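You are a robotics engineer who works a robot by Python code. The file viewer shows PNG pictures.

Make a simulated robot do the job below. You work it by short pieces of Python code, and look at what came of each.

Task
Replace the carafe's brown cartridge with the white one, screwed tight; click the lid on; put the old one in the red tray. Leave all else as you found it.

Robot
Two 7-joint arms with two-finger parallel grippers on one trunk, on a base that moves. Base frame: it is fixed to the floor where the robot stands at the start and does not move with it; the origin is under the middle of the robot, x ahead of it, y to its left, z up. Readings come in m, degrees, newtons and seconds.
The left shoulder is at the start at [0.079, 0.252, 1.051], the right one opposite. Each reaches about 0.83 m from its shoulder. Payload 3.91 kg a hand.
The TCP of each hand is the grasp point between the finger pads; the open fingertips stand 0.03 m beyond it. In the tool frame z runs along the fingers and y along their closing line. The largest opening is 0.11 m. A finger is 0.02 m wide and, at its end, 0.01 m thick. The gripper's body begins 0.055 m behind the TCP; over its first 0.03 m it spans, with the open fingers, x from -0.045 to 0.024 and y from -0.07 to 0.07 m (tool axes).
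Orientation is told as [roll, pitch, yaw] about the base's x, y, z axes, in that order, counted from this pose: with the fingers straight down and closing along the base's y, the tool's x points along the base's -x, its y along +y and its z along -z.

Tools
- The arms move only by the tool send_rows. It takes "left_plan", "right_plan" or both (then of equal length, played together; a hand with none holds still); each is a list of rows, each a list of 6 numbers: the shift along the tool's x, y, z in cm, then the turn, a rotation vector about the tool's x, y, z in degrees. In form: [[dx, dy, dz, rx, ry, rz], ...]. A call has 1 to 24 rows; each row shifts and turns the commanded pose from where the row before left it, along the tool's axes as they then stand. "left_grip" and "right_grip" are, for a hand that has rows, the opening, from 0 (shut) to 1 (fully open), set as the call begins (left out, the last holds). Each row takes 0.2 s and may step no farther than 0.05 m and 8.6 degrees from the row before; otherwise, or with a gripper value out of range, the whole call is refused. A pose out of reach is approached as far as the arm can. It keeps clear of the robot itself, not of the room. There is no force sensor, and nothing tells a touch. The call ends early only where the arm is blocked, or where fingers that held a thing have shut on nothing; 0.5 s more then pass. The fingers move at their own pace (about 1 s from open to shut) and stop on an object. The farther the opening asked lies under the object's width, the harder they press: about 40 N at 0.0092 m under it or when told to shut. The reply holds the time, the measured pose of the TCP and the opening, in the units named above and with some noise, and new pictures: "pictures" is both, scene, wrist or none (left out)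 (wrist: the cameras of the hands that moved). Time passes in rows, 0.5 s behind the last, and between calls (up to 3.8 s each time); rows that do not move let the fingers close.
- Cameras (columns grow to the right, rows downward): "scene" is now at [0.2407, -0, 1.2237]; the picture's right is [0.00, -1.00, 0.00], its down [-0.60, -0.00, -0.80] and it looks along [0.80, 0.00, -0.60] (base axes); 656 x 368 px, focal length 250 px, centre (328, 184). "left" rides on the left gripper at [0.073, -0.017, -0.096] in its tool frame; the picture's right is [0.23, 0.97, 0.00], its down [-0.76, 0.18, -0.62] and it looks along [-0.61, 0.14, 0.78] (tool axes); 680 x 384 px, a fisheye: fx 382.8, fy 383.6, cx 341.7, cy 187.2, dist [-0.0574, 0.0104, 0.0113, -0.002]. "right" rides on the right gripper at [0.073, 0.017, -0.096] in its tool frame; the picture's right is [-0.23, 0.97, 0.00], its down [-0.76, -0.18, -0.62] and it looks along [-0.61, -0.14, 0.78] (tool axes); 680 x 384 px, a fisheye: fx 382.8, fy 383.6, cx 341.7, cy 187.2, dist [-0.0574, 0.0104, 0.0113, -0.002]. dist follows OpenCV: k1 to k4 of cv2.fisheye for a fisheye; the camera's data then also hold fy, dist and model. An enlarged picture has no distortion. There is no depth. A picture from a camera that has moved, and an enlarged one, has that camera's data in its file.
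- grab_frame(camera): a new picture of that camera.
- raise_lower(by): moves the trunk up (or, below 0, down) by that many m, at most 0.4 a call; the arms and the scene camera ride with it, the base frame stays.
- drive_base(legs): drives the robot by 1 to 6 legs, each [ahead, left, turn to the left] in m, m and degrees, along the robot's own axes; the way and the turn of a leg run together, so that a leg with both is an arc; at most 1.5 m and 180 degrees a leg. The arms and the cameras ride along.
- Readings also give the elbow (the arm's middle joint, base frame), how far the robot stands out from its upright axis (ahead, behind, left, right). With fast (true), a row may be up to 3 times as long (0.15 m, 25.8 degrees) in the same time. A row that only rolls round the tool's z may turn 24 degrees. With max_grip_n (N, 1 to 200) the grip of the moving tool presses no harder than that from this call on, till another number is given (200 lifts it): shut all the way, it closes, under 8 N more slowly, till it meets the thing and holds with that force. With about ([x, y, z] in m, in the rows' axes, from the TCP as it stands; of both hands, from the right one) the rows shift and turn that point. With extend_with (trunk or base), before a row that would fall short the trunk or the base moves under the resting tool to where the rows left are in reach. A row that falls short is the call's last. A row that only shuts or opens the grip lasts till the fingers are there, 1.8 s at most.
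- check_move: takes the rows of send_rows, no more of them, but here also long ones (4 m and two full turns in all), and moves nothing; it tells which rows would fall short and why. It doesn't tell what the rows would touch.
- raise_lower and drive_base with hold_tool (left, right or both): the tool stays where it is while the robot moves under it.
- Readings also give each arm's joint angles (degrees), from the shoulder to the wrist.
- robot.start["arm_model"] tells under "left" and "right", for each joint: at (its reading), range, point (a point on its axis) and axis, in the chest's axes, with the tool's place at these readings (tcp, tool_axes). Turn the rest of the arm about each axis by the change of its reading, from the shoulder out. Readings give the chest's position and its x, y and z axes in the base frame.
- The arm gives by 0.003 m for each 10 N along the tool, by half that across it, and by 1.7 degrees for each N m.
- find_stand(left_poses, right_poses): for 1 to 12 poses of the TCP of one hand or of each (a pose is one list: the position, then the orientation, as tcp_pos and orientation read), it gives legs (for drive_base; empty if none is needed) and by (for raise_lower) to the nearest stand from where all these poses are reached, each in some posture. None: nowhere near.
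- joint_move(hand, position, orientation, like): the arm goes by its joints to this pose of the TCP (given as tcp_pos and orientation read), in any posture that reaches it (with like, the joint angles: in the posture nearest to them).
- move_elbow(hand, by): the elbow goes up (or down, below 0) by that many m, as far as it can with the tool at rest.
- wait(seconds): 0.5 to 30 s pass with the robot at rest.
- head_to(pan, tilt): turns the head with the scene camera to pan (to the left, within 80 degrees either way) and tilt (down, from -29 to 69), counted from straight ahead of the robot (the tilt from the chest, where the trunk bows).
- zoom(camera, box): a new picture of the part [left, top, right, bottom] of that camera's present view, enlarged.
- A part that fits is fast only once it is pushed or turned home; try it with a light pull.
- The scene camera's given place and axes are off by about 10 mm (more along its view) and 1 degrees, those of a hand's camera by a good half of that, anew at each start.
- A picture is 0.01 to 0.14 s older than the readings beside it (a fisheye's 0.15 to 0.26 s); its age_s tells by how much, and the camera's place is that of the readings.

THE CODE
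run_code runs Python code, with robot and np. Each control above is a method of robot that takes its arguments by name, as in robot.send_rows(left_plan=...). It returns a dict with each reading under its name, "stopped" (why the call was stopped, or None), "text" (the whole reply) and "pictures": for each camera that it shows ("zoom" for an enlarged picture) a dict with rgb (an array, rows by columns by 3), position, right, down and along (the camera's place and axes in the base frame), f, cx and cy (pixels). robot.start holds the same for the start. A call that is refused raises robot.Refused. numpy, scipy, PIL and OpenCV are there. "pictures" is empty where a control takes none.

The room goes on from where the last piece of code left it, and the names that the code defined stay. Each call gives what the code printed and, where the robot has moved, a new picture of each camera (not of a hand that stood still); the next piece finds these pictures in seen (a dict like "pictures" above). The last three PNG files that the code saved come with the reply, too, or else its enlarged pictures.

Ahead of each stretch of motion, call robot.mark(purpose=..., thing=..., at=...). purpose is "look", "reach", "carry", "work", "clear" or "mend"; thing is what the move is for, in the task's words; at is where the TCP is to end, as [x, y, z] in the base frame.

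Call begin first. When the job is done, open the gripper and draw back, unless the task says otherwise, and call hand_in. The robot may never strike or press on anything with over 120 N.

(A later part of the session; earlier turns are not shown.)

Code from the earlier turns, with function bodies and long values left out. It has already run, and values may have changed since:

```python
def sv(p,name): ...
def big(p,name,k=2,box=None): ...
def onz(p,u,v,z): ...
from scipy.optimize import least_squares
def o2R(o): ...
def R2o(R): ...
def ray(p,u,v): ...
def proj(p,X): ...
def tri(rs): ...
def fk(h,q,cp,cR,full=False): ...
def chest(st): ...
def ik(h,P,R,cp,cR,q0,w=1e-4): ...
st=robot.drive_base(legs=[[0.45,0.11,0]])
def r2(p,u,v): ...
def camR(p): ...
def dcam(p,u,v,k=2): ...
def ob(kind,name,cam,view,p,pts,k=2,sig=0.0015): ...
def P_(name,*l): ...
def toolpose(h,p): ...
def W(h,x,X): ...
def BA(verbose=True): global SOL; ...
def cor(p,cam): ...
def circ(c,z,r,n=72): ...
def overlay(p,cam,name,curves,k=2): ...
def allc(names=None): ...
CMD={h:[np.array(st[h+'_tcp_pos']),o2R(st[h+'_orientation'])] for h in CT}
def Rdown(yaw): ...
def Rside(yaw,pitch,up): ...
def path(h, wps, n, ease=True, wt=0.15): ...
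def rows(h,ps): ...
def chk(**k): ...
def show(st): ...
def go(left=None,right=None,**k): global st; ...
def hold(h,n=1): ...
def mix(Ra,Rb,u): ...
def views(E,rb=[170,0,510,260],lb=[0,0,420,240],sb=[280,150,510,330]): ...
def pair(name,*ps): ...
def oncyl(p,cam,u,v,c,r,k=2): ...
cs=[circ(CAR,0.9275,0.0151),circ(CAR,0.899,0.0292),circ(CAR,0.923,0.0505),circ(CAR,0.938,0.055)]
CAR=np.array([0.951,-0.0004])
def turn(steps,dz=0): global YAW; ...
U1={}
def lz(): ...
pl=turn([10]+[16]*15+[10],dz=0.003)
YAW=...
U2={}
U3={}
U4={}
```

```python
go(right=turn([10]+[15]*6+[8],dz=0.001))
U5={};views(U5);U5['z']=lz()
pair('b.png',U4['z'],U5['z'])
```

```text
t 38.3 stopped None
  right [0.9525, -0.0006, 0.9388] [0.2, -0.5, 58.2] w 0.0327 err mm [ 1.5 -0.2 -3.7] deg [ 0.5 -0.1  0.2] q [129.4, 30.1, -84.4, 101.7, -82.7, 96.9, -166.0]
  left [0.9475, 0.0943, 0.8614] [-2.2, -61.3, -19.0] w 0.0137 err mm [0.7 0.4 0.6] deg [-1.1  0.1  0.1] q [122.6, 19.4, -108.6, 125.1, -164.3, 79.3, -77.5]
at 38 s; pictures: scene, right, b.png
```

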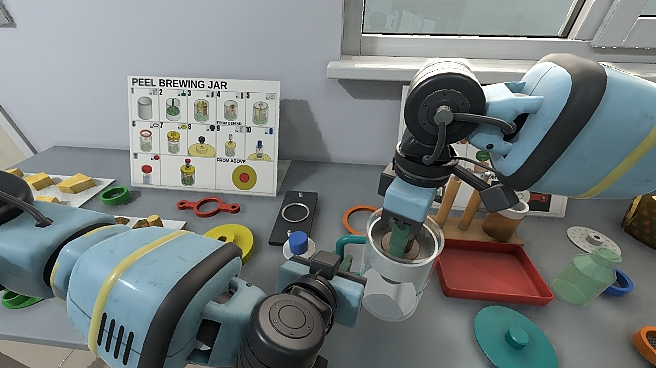

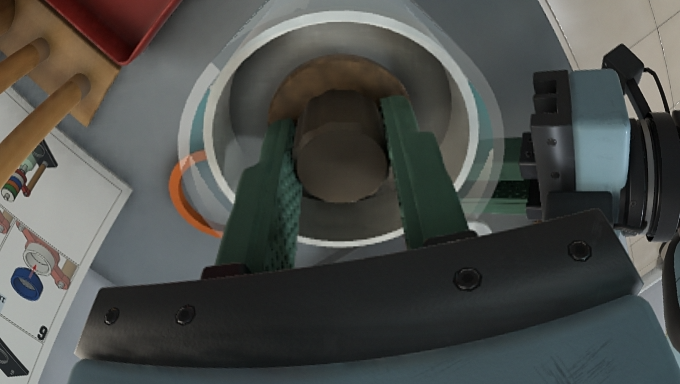

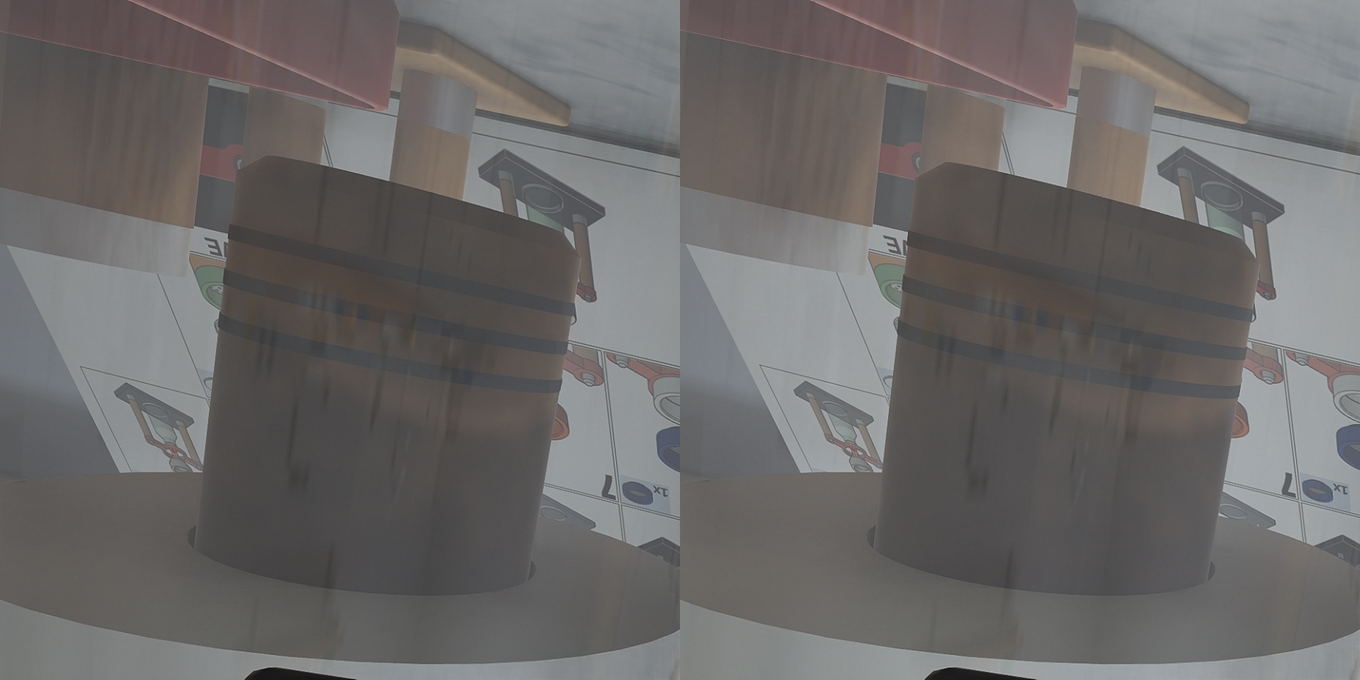

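```python
go(right=turn([0],dz=-0.0035),right_grip=0.44)
if st['right_grip_width']<0.045: go(right=hold('right'),right_grip=0.44)
go(right=turn([-12]+[-23.5]*13+[-12.5]))
go(right=hold('right'),right_grip=0)
UZ=[]
for k,dz in enumerate((0.004,0.001,0.001)):
    go(right=turn([11]+[18]*5+[9],dz=dz))
    UZ.append(lz())
    if st['right_tcp_pos'][2]-CMD['right'][0][2]>-0.0015: break
pair('b.png',U5['z'],UZ[-1]);print(YAW)
```

```text
t 39.0 stopped None
  right [0.9527, -0.001, 0.9383] [-0.1, 0.0, 57.7] w 0.0489 err mm [ 1.7 -0.6 -0.7] deg [-0.1 -0.1 -0.3] q [129.4, 30.0, -84.6, 101.5, -82.9, 97.2, -165.6]
  left [0.9473, 0.0945, 0.8612] [-2.3, -61.2, -18.8] w 0.0137 err mm [0.5 0.6 0.4] deg [-1.1  0.2  0.2] q [122.5, 19.3, -108.5, 125.0, -164.2, 79.4, -77.4]
t 42.4 stopped None
  right [0.9498, -0.0005, 0.9385] [-0.2, 0.0, 87.8] w 0.0489 err mm [-1.2 -0.1 -0.5] deg [-0.  -0.2 -0.2] q [144.5, 28.9, -104.4, 101.8, -72.4, 82.9, 161.6]
  left [0.9473, 0.0944, 0.8613] [-2.3, -61.2, -18.8] w 0.0137 err mm [0.5 0.5 0.5] deg [-1.1  0.2  0.2] q [122.3, 19.3, -108.7, 124.9, -164.4, 79.3, -77.3]
t 43.0 stopped None
  right [0.9506, -0.0009, 0.9393] [-0.3, 0.0, 87.8] w 0.033 err mm [-0.4 -0.5  0.3] deg [-0.  -0.3 -0.2] q [144.5, 28.9, -104.3, 101.8, -72.5, 82.9, 161.5]
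  left [0.9472, 0.0944, 0.8612] [-2.3, -61.3, -18.9] w 0.0137 err mm [0.4 0.5 0.4] deg [-1.1  0.1  0.1] q [122.3, 19.3, -108.7, 124.9, -164.5, 79.3, -77.3]
t 45.0 stopped None
  right [0.9511, -0.0013, 0.9393] [-0.2, 0.3, -162.0] w 0.0331 err mm [ 0.1 -0.9 -3.7] deg [ 0.3 -0.2  0. ] q [138.4, 30.1, -96.3, 101.7, -76.6, 88.5, 52.6]
  left [0.9473, 0.0942, 0.8612] [-2.4, -61.0, -18.9] w 0.0137 err mm [0.5 0.3 0.4] deg [-1.1  0.4  0. ] q [122.4, 19.4, -108.6, 125.0, -164.2, 79.1, -77.4]
t 46.7 stopped None
  right [0.9511, 0.0, 0.9406] [0.1, 0.3, -52.0] w 0.0331 err mm [ 0.1  0.4 -3.4] deg [ 0.3  0.1 -0. ] q [133.1, 30.2, -89.3, 101.5, -80.1, 93.6, -56.3]
  left [0.9476, 0.0945, 0.8612] [-2.3, -61.2, -18.8] w 0.0137 err mm [0.8 0.6 0.4] deg [-1.1  0.2  0.2] q [122.4, 19.3, -108.6, 125.0, -164.4, 79.3, -77.4]
t 48.5 stopped None
  right [0.9504, -0.0014, 0.9444] [0.0, 0.1, 58.1] w 0.0331 err mm [-0.6 -1.  -0.6] deg [-0.1  0.1  0.1] q [129.1, 29.7, -83.9, 101.2, -82.8, 98.1, -166.0]
  left [0.9475, 0.0945, 0.8612] [-2.3, -61.2, -18.7] w 0.0137 err mm [0.7 0.6 0.4] deg [-1.1  0.2  0.3] q [122.2, 19.2, -108.7, 124.8, -164.5, 79.3, -77.3]
58.0
at 48 s; pictures: scene, right, b.png
```

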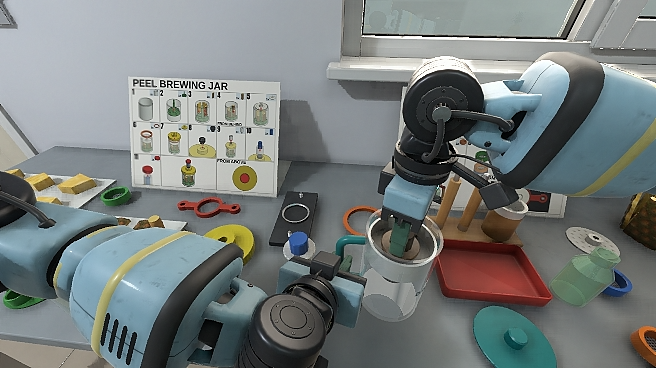

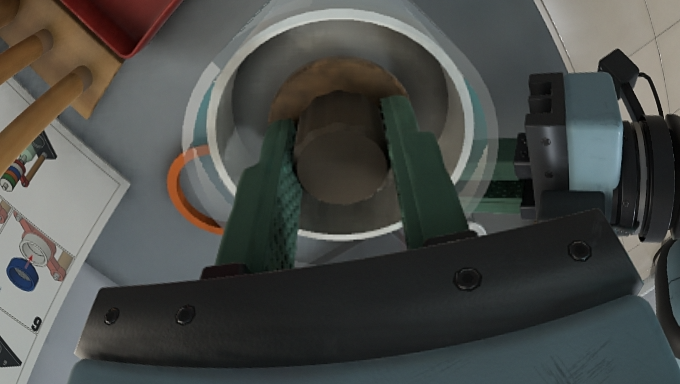

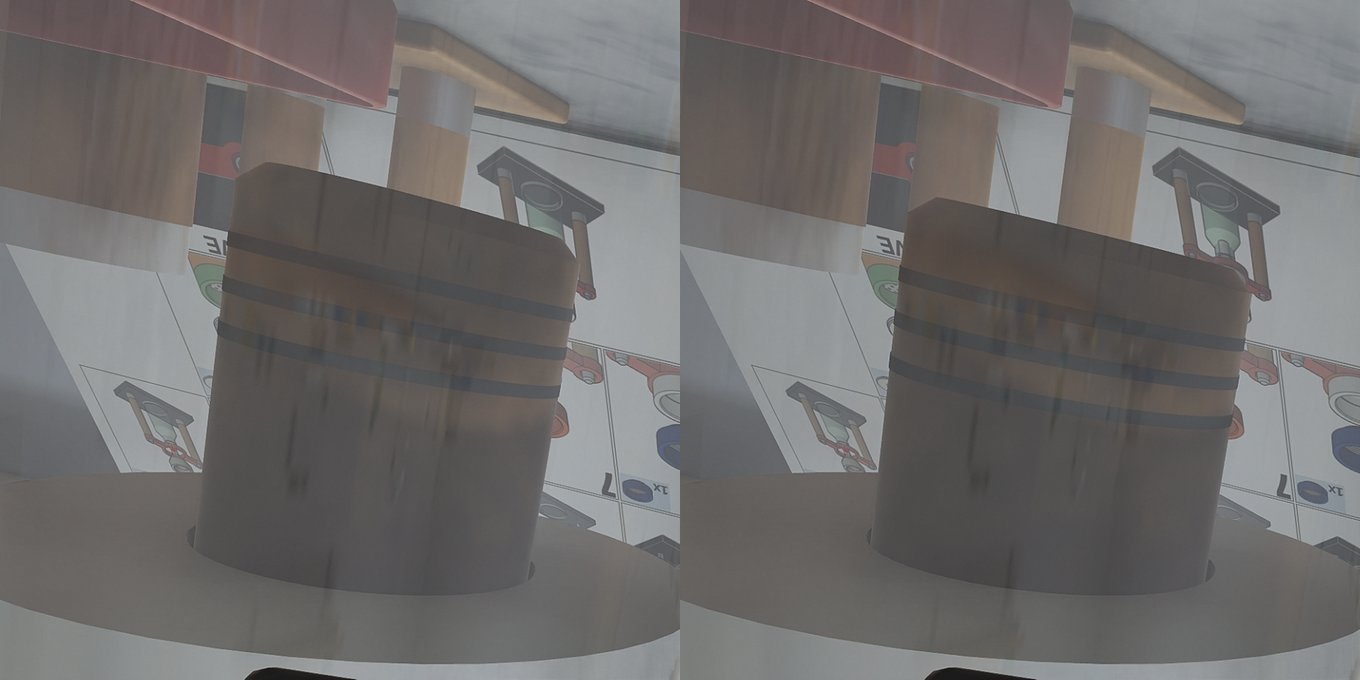

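```python
OLDP=np.array([0.85,-0.083])
OG=robot.zoom(camera='right',box=[170,0,510,260])['pictures']['zoom']
robot.mark(purpose='carry',thing='brown cartridge',at=[*map(float,OLDP),0.881])
pl=[(np.r_[CAR,z],Rdown(58)) for z in(0.950,0.959,0.972,0.987,1.004,1.024,1.044,1.058,1.063)]
chk(right=pl+[(np.r_[OLDP,1.05],Rdown(45)),(np.r_[OLDP,0.881],Rdown(40))])
go(right=pl)
V0={};views(V0);big(V0['s'],'a.png');pair('b.png',OG,V0['r'])
```

```text
right_plan 11 max 16.9 13.0
every row is in reach
t 50.8 stopped None
  right [0.9509, -0.0014, 1.0622] [0.0, 0.2, 58.0] w 0.0331 err mm [-0.1 -1.  -0.8] deg [-0.2  0.1  0. ] q [141.3, 26.6, -80.3, 92.0, -72.2, 107.0, -168.4]
  left [0.9475, 0.0945, 0.8612] [-2.3, -61.2, -18.7] w 0.0137 err mm [0.7 0.6 0.4] deg [-1.1  0.2  0.3] q [122.2, 19.2, -108.7, 124.8, -164.4, 79.3, -77.3]
at 51 s; pictures: scene, right, a.png, b.png
```

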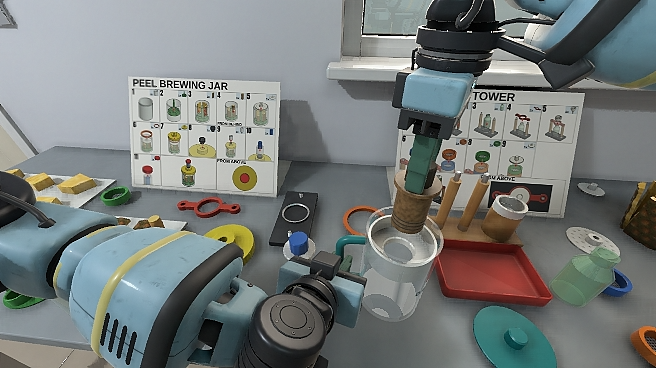

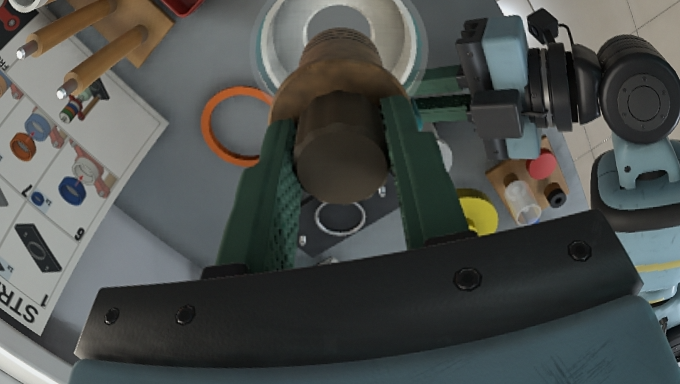

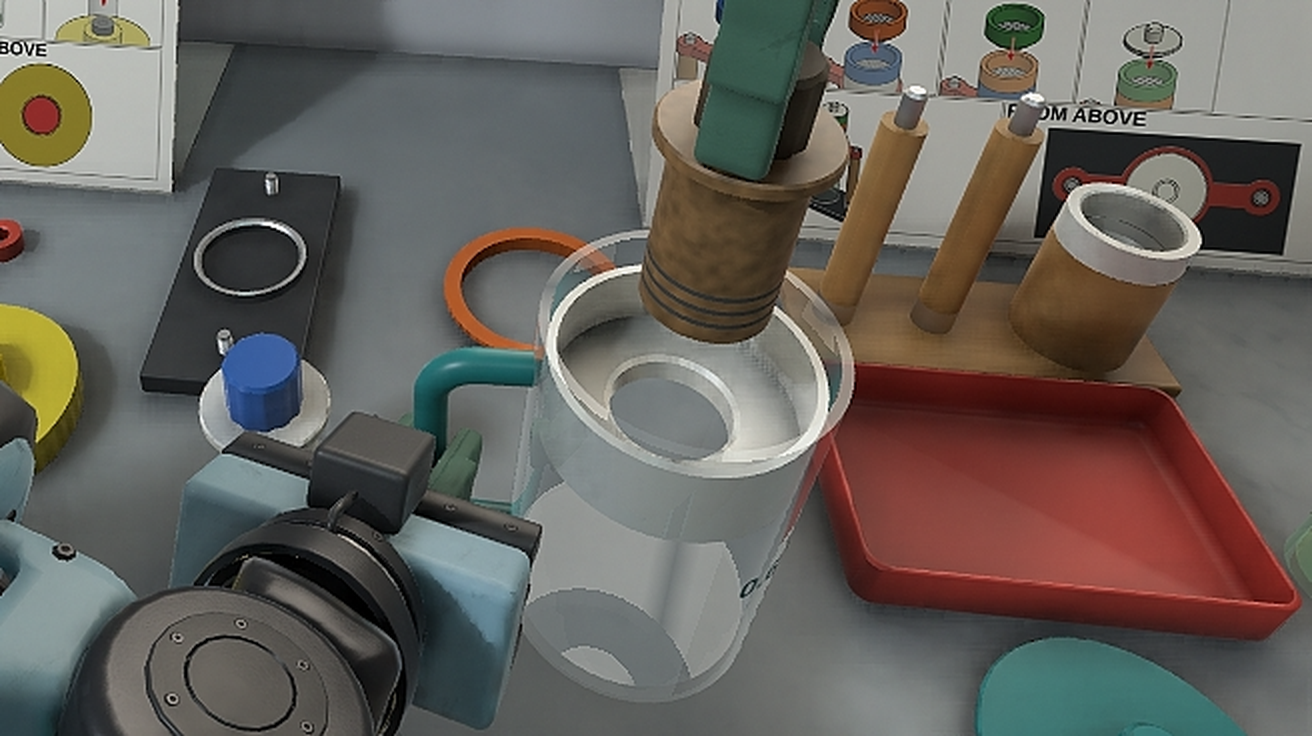

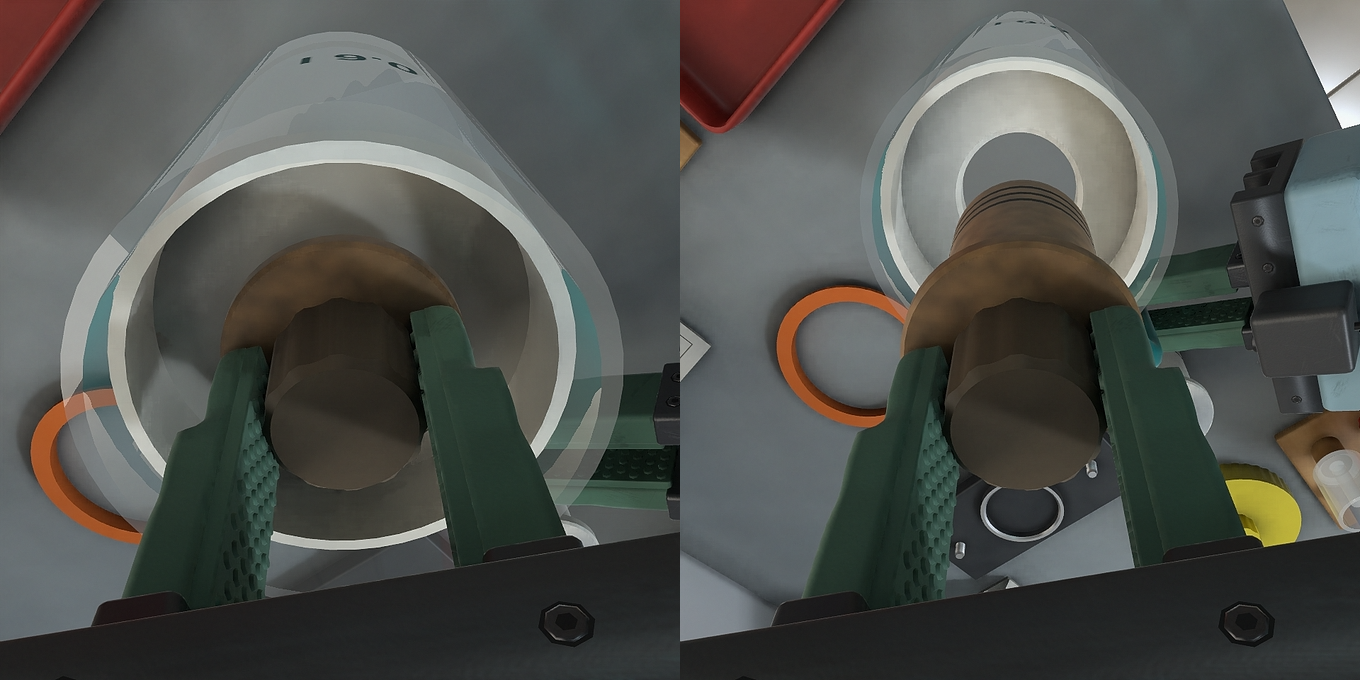

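```python
pl=path('right',[([0.878,-0.061,1.056],Rdown(50)),([*OLDP,0.985],Rdown(42)),([*OLDP,0.888],Rdown(40))],12)+[(np.r_[OLDP,z],Rdown(40)) for z in(0.8835,0.881)]
go(right=pl)
V1={};views(V1,sb=[390,230,620,360]);big(V1['s'],'a.png');pair('b.png',V0['r'],V1['r'])
HOLE=robot.zoom(camera='scene',box=[340,200,470,275])['pictures']['zoom']
overlay(HOLE,'scene','c.png',[circ(CAR,0.896,0.023),circ(CAR,0.923,0.0505),circ(CAR,0.938,0.055)])
```

```text
t 53.8 stopped None
  right [0.849, -0.0832, 0.8797] [-0.1, 0.1, 40.1] w 0.0331 err mm [-1.  -0.2 -1.3] deg [-0.1  0.   0.1] q [125.7, 50.5, -89.3, 129.7, -86.7, 91.2, -140.8]
  left [0.9473, 0.0944, 0.8614] [-2.2, -61.2, -18.9] w 0.0137 err mm [0.5 0.5 0.6] deg [-1.1  0.2  0.2] q [122.3, 19.3, -108.7, 124.9, -164.4, 79.3, -77.4]
at 54 s; pictures: scene, right, a.png, b.png, c.png
```

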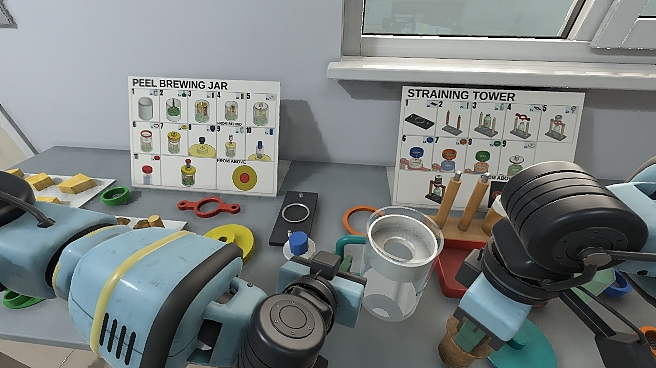

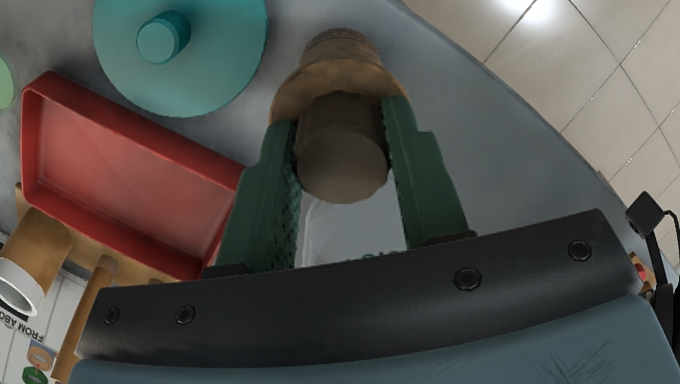

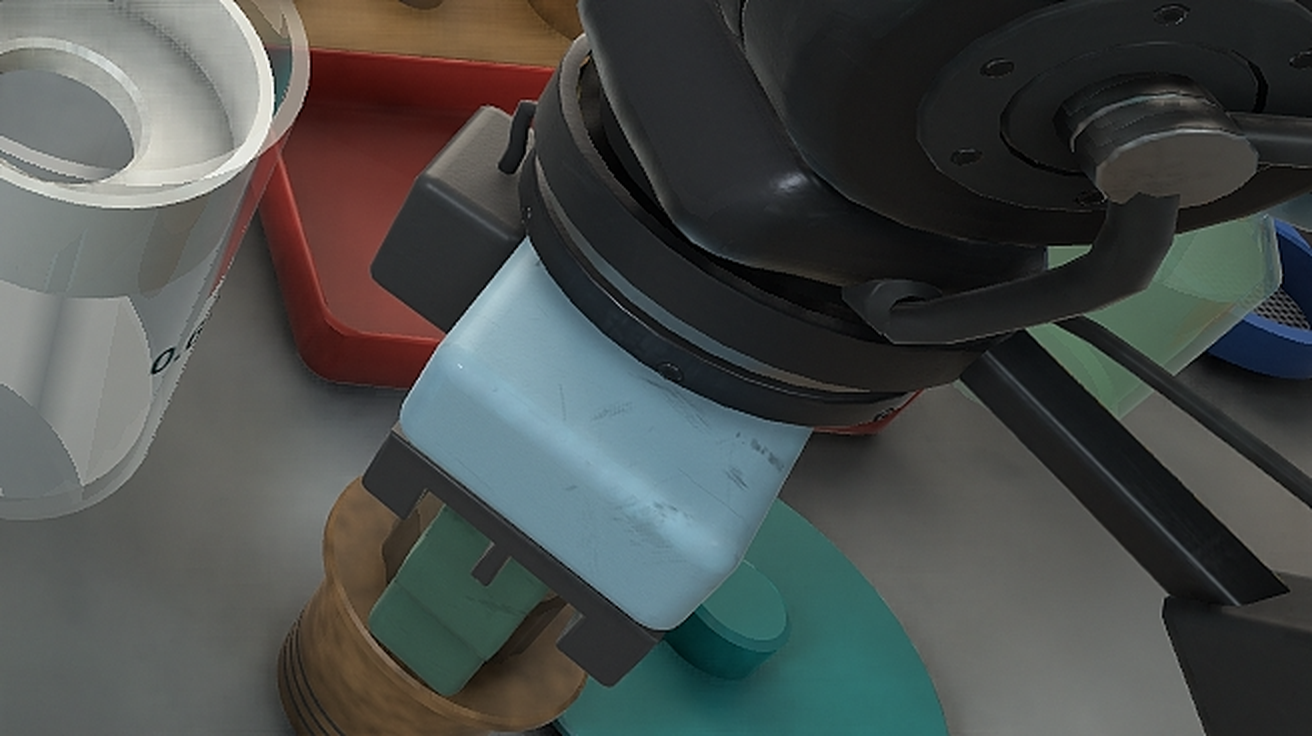

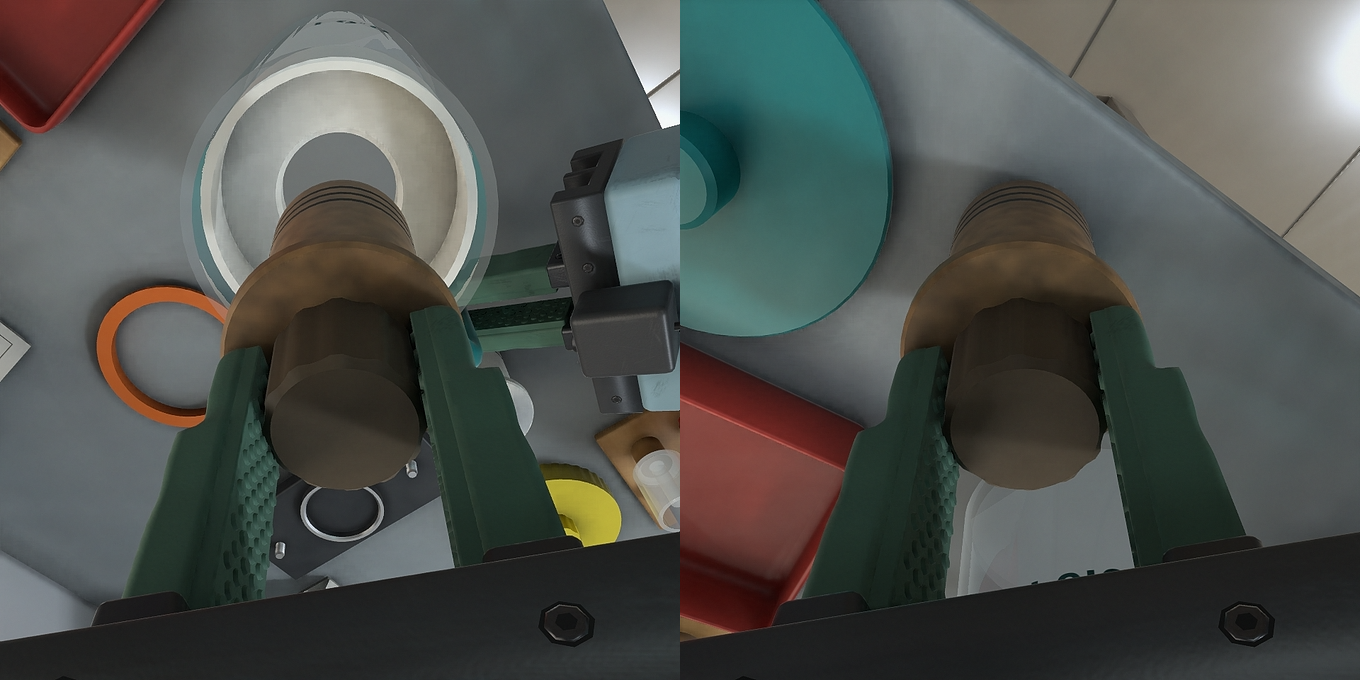

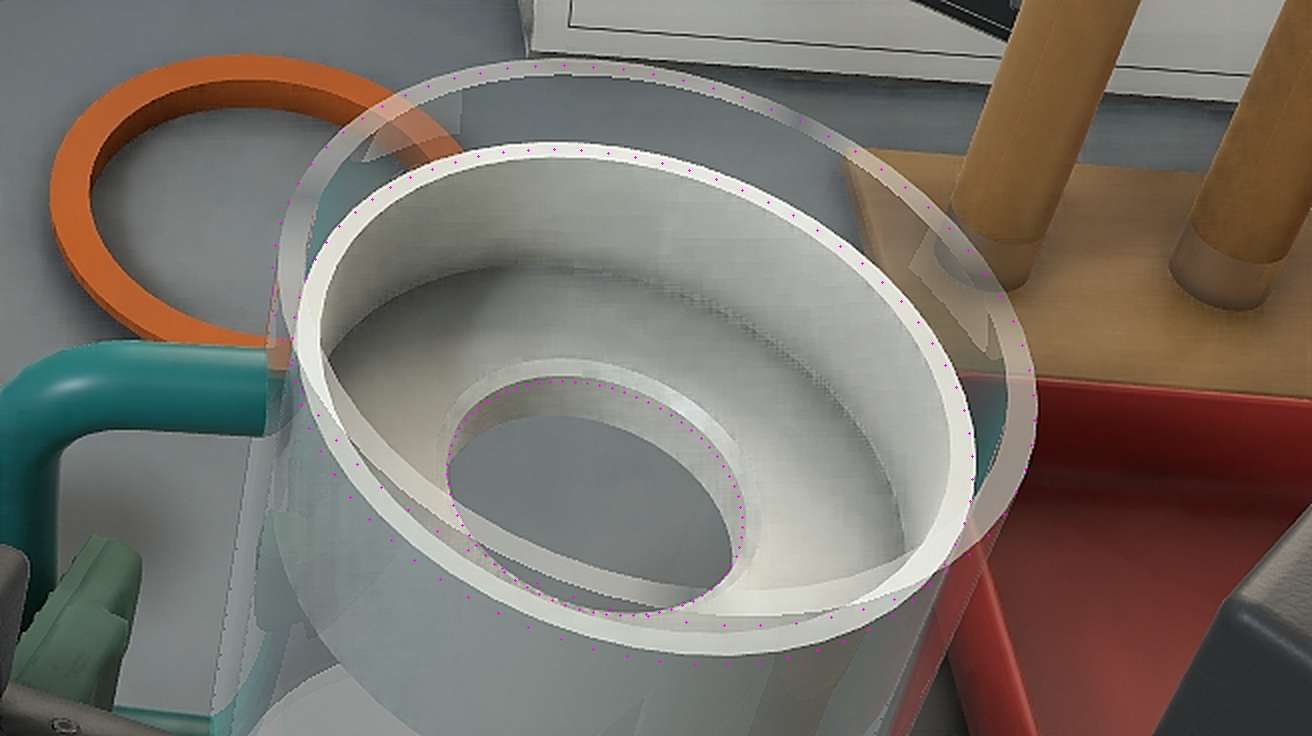

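```python
NEW=SOL['anew'].copy()
robot.mark(purpose='clear',thing='brown cartridge',at=[*map(float,OLDP),0.94])
go(right=hold('right'),right_grip=0.46)
robot.mark(purpose='reach',thing='white cartridge',at=[*map(float,NEW),0.881])
pl=path('right',[([*OLDP,0.935],Rdown(40)),([0.885,-0.04,1.0],Rdown(44)),([0.975,0.12,0.99],Rdown(50)),([*NEW,0.925],Rdown(52))],16)
chk(right=pl+[(np.r_[NEW,0.881],Rdown(52))])
go(right=pl)
W0={};views(W0,rb=[170,0,510,260],sb=[200,130,480,320])
overlay(W0['r'],'right','a.png',allc(['ntop','nfl','nbot']));big(W0['s'],'b.png')
print(toolpose('right',W0['r'])[0])
```

```text
t 54.3 stopped None
  right [0.849, -0.083, 0.8797] [-0.1, 0.1, 40.1] w 0.0508 err mm [-1.   0.  -1.3] deg [-0.1  0.   0.1] q [125.7, 50.4, -89.3, 129.7, -86.7, 91.2, -140.8]
  left [0.9473, 0.0944, 0.8613] [-2.2, -61.2, -18.8] w 0.0137 err mm [0.5 0.5 0.5] deg [-1.1  0.2  0.3] q [122.3, 19.3, -108.7, 124.9, -164.4, 79.3, -77.4]
right_plan 17 max 4.4 1.33
every row is in reach
t 57.9 stopped None
  right [0.9919, 0.1621, 0.9252] [0.0, 0.0, 52.0] w 0.0508 err mm [-1.1 -0.   0.2] deg [ 0.  0. -0.] q [130.2, 0.6, -89.1, 70.3, -83.6, 93.4, -162.1]
  left [0.9473, 0.0944, 0.8613] [-2.3, -61.1, -18.8] w 0.0137 err mm [0.5 0.5 0.5] deg [-1.1  0.3  0.2] q [122.4, 19.3, -108.6, 124.9, -164.3, 79.4, -77.4]
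[0.9935 0.1631 0.9258]
at 58 s; pictures: scene, right, a.png, b.png
```

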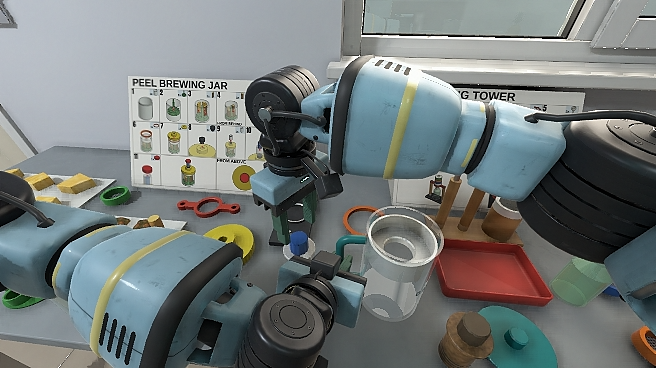

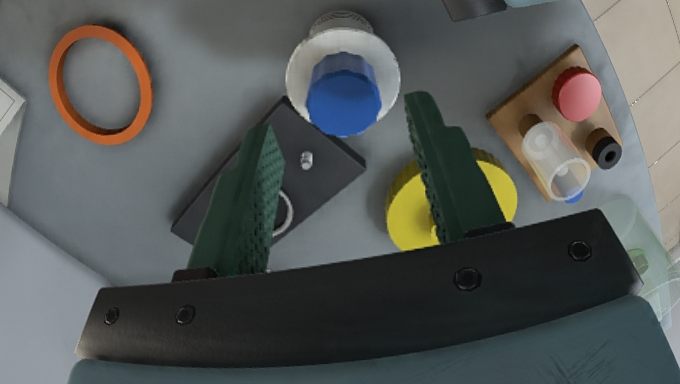

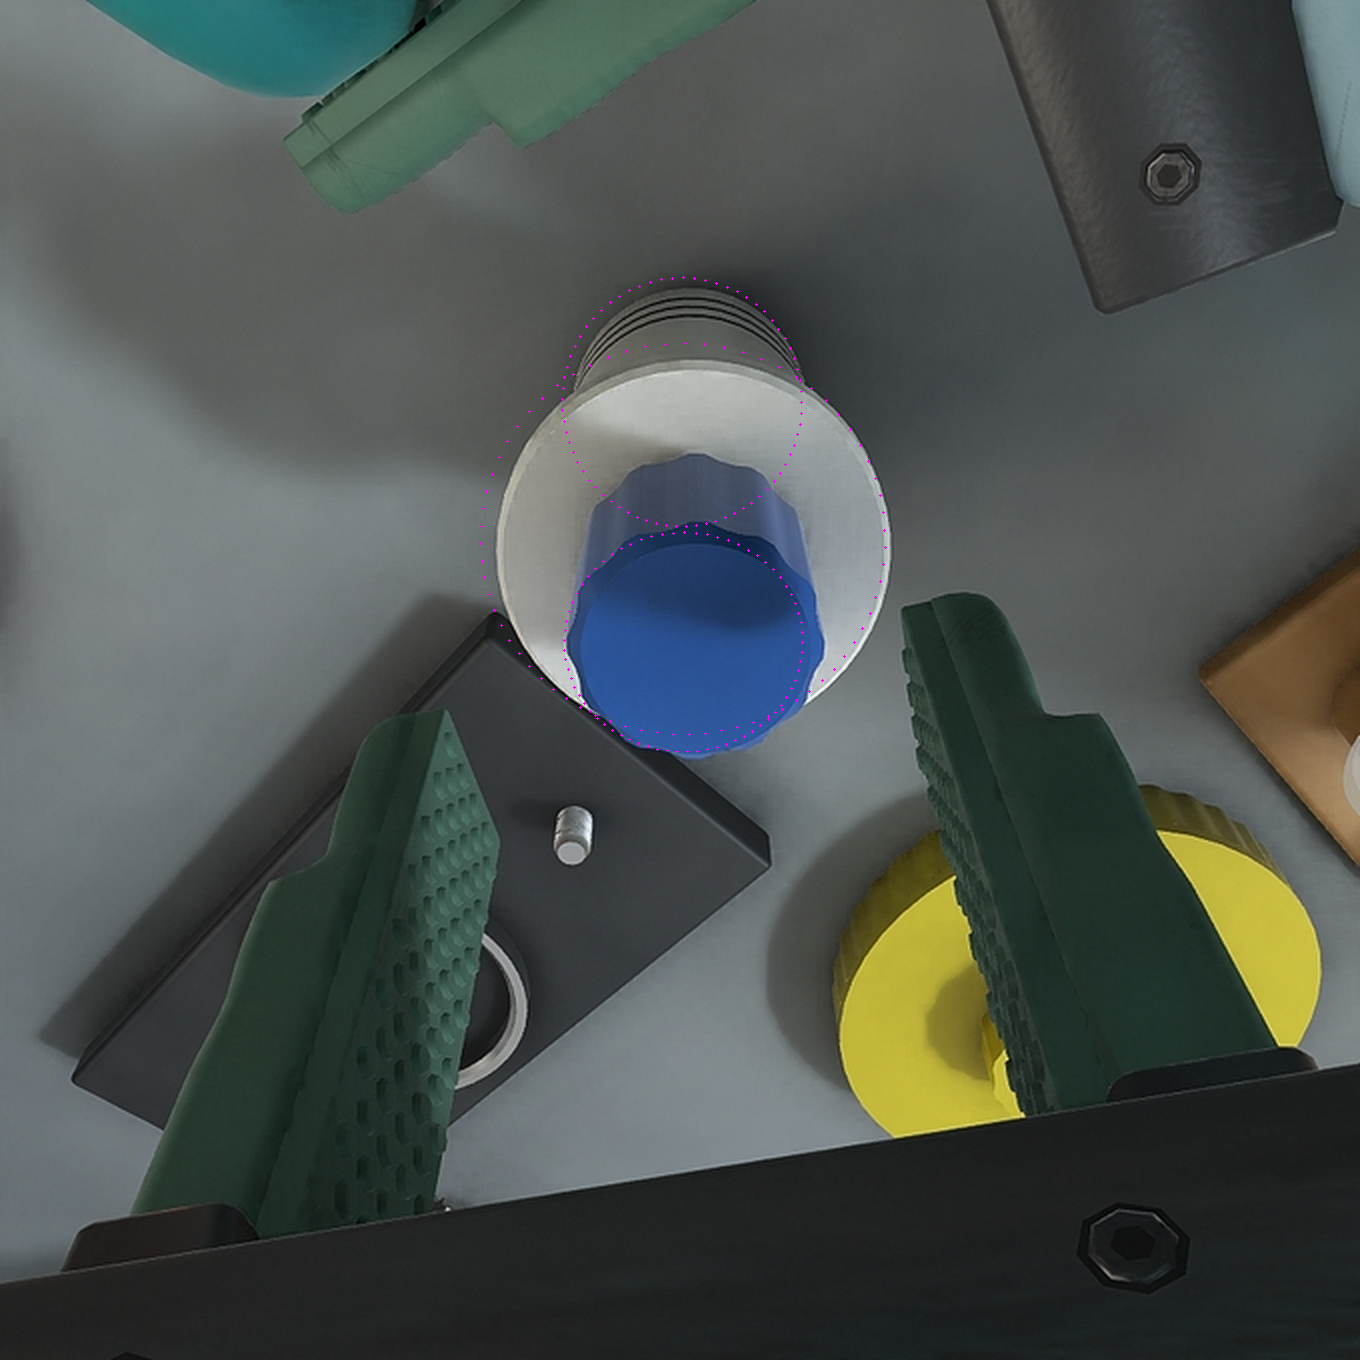

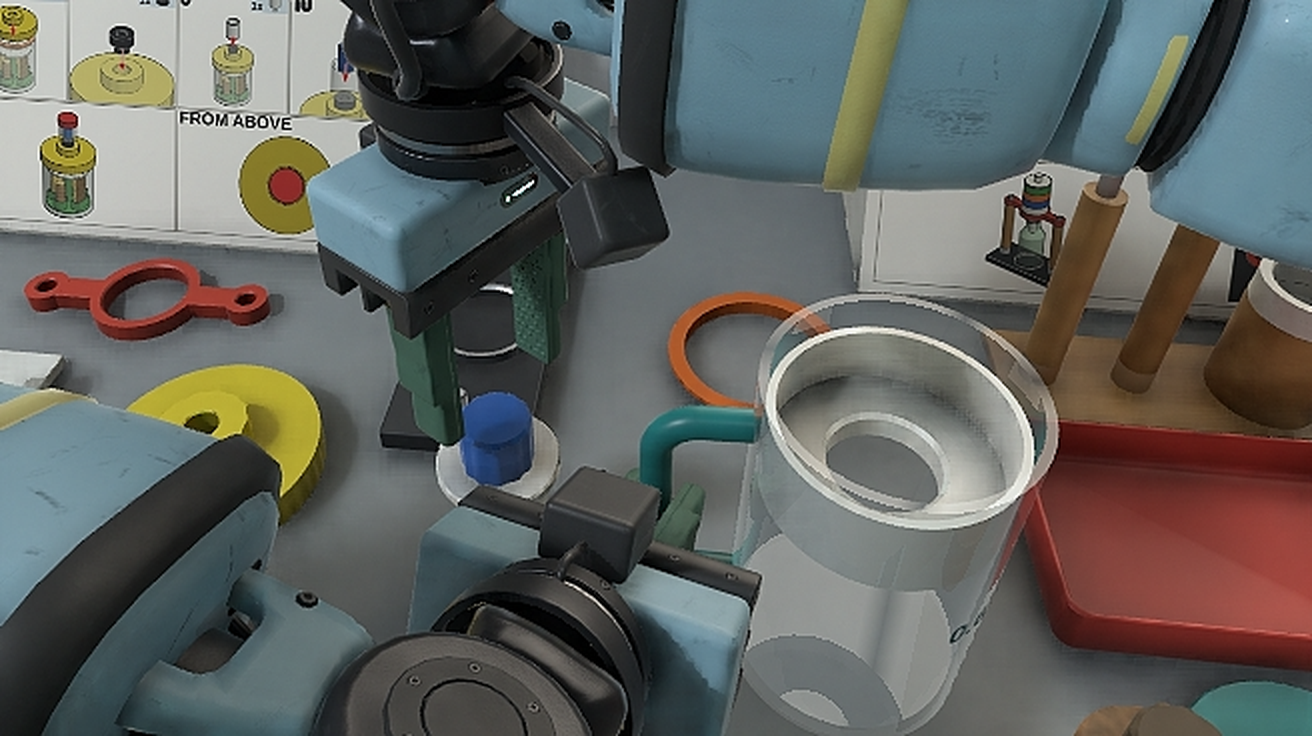

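```python
Pt,Rt=toolpose('right',W0['r']);q=cor(W0['r'],'right')
def fitc(q,pts,z,k=2):
    X=np.array([onz(q,u/k,v/k,z)[:2] for u,v in pts]);so=least_squares(lambda c:np.linalg.norm(X-c[:2],axis=1)-c[2],[*X.mean(0),0.02]);return so.x
c1=fitc(q,[(697,543),(582,645),(811,645),(696,751)],0.8754);c2=fitc(q,[(694,361),(497,545),(891,545),(560,677),(835,675)],0.8466)
print(c1,c2,c1[:2]-Pt[:2],c2[:2]-Pt[:2])
off=(c1[:2]+c2[:2])/2-Pt[:2]
assert np.linalg.norm(off)<0.004
NEW=NEW+off
go(right=path('right',[([*NEW,0.881],Rdown(52))],5))
go(right=hold('right'),right_grip=0)
W1={};views(W1,sb=[200,130,480,320]);pair('a.png',V0['r'],W1['r']);big(W1['s'],'b.png')
```

```text
[0.9925 0.1638 0.0145] [0.9925 0.164  0.0281] [-0.001   0.0008] [-0.001  0.001]
t 59.4 stopped None
  right [0.9907, 0.1622, 0.8803] [-0.1, 0.0, 51.9] w 0.0508 err mm [-1.3 -0.8 -0.7] deg [-0.1 -0.1 -0.1] q [126.3, 1.0, -91.4, 71.8, -86.5, 89.8, -161.3]
  left [0.9473, 0.0944, 0.8613] [-2.2, -61.1, -18.9] w 0.0137 err mm [0.5 0.5 0.5] deg [-1.   0.3  0.2] q [122.4, 19.3, -108.6, 124.9, -164.3, 79.4, -77.4]
t 59.9 stopped None
  right [0.9907, 0.1624, 0.8804] [-0.1, 0.0, 51.9] w 0.033 err mm [-1.3 -0.6 -0.6] deg [-0.1 -0.1 -0.1] q [126.3, 1.0, -91.4, 71.8, -86.5, 89.8, -161.3]
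  left [0.9473, 0.0944, 0.8613] [-2.2, -61.1, -18.8] w 0.0137 err mm [0.5 0.5 0.5] deg [-1.   0.3  0.3] q [122.4, 19.3, -108.6, 124.9, -164.3, 79.4, -77.4]
at 60 s; pictures: scene, right, a.png, b.png
```

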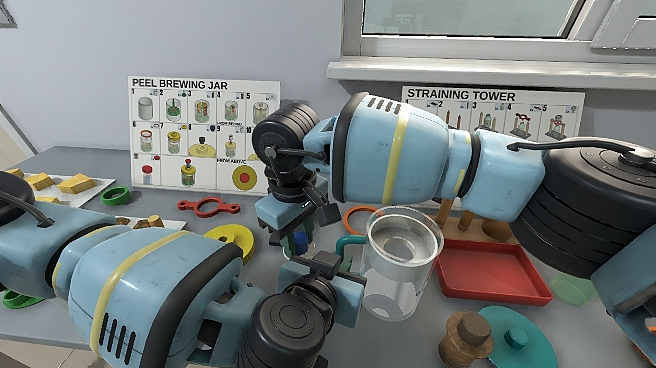

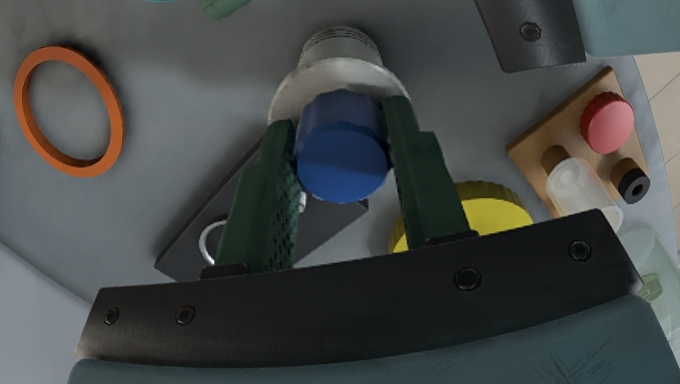

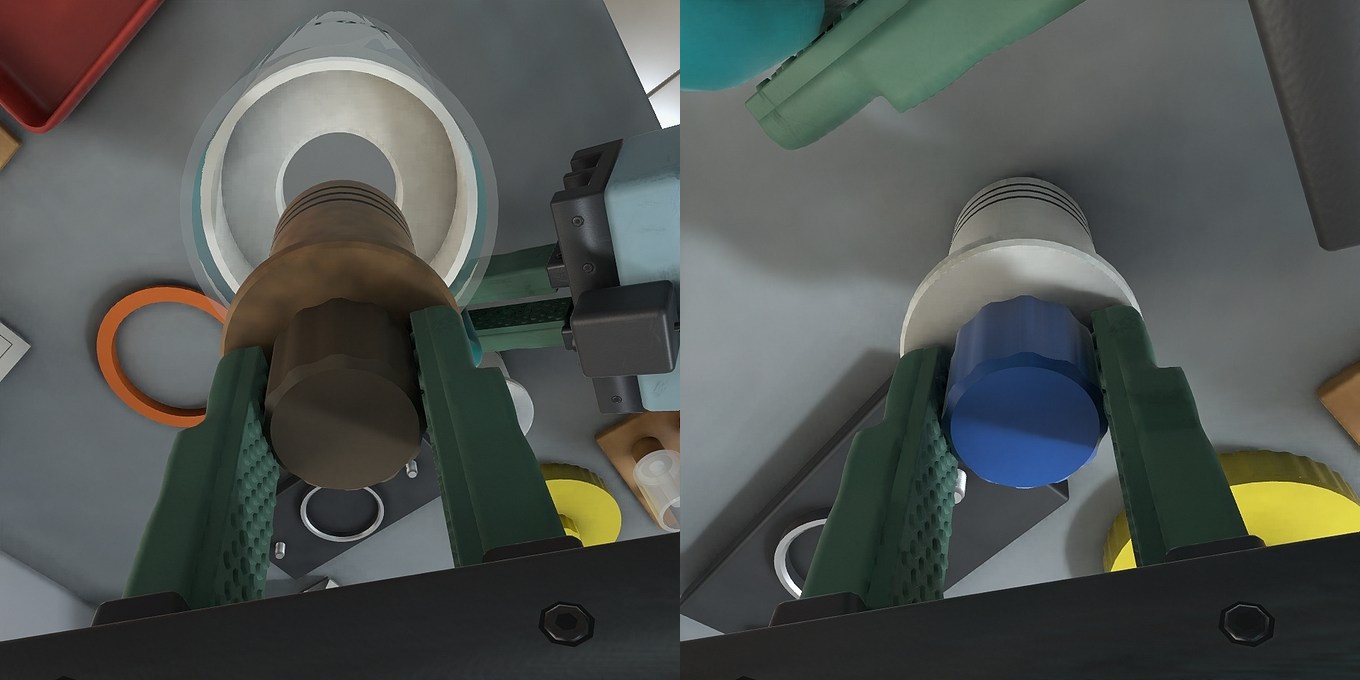

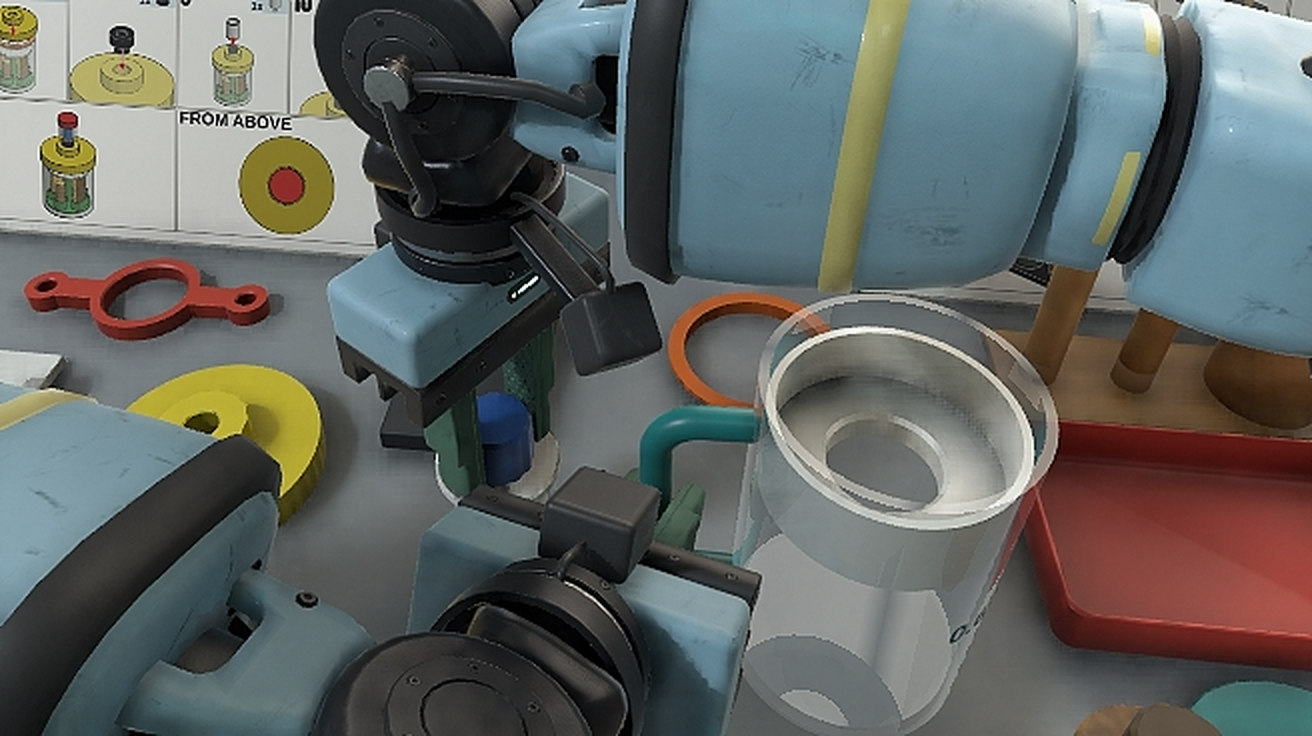

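```python
robot.mark(purpose='carry',thing='white cartridge',at=[*map(float,CAR),0.94])
pl=path('right',[([*NEW,0.99],Rdown(52)),([0.982,0.12,1.06],Rdown(52)),([0.955,0.015,1.06],Rdown(54)),([*CAR,1.035],Rdown(55)),([*CAR,1.012],Rdown(55))],16)
chk(right=pl)
go(right=pl)
W2={};views(W2,rb=[240,0,440,120],sb=[340,190,480,275]);big(W2['r'],'a.png');big(W2['s'],'b.png');big(W2['l'],'c.png',1)
```

```text
right_plan 16 max 3.02 0.84
every row is in reach
t 63.7 stopped None
  right [0.9512, -0.0006, 1.0108] [-0.2, 0.3, 54.7] w 0.0326 err mm [ 0.2 -0.2 -1.2] deg [-0.4  0.  -0.3] q [136.6, 28.2, -82.1, 96.8, -76.1, 102.8, -163.9]
  left [0.9472, 0.0944, 0.8614] [-2.2, -61.2, -18.9] w 0.0137 err mm [0.4 0.5 0.6] deg [-1.1  0.2  0.2] q [122.4, 19.3, -108.6, 125.0, -164.3, 79.3, -77.4]
at 64 s; pictures: scene, right, a.png, b.png, c.png
```

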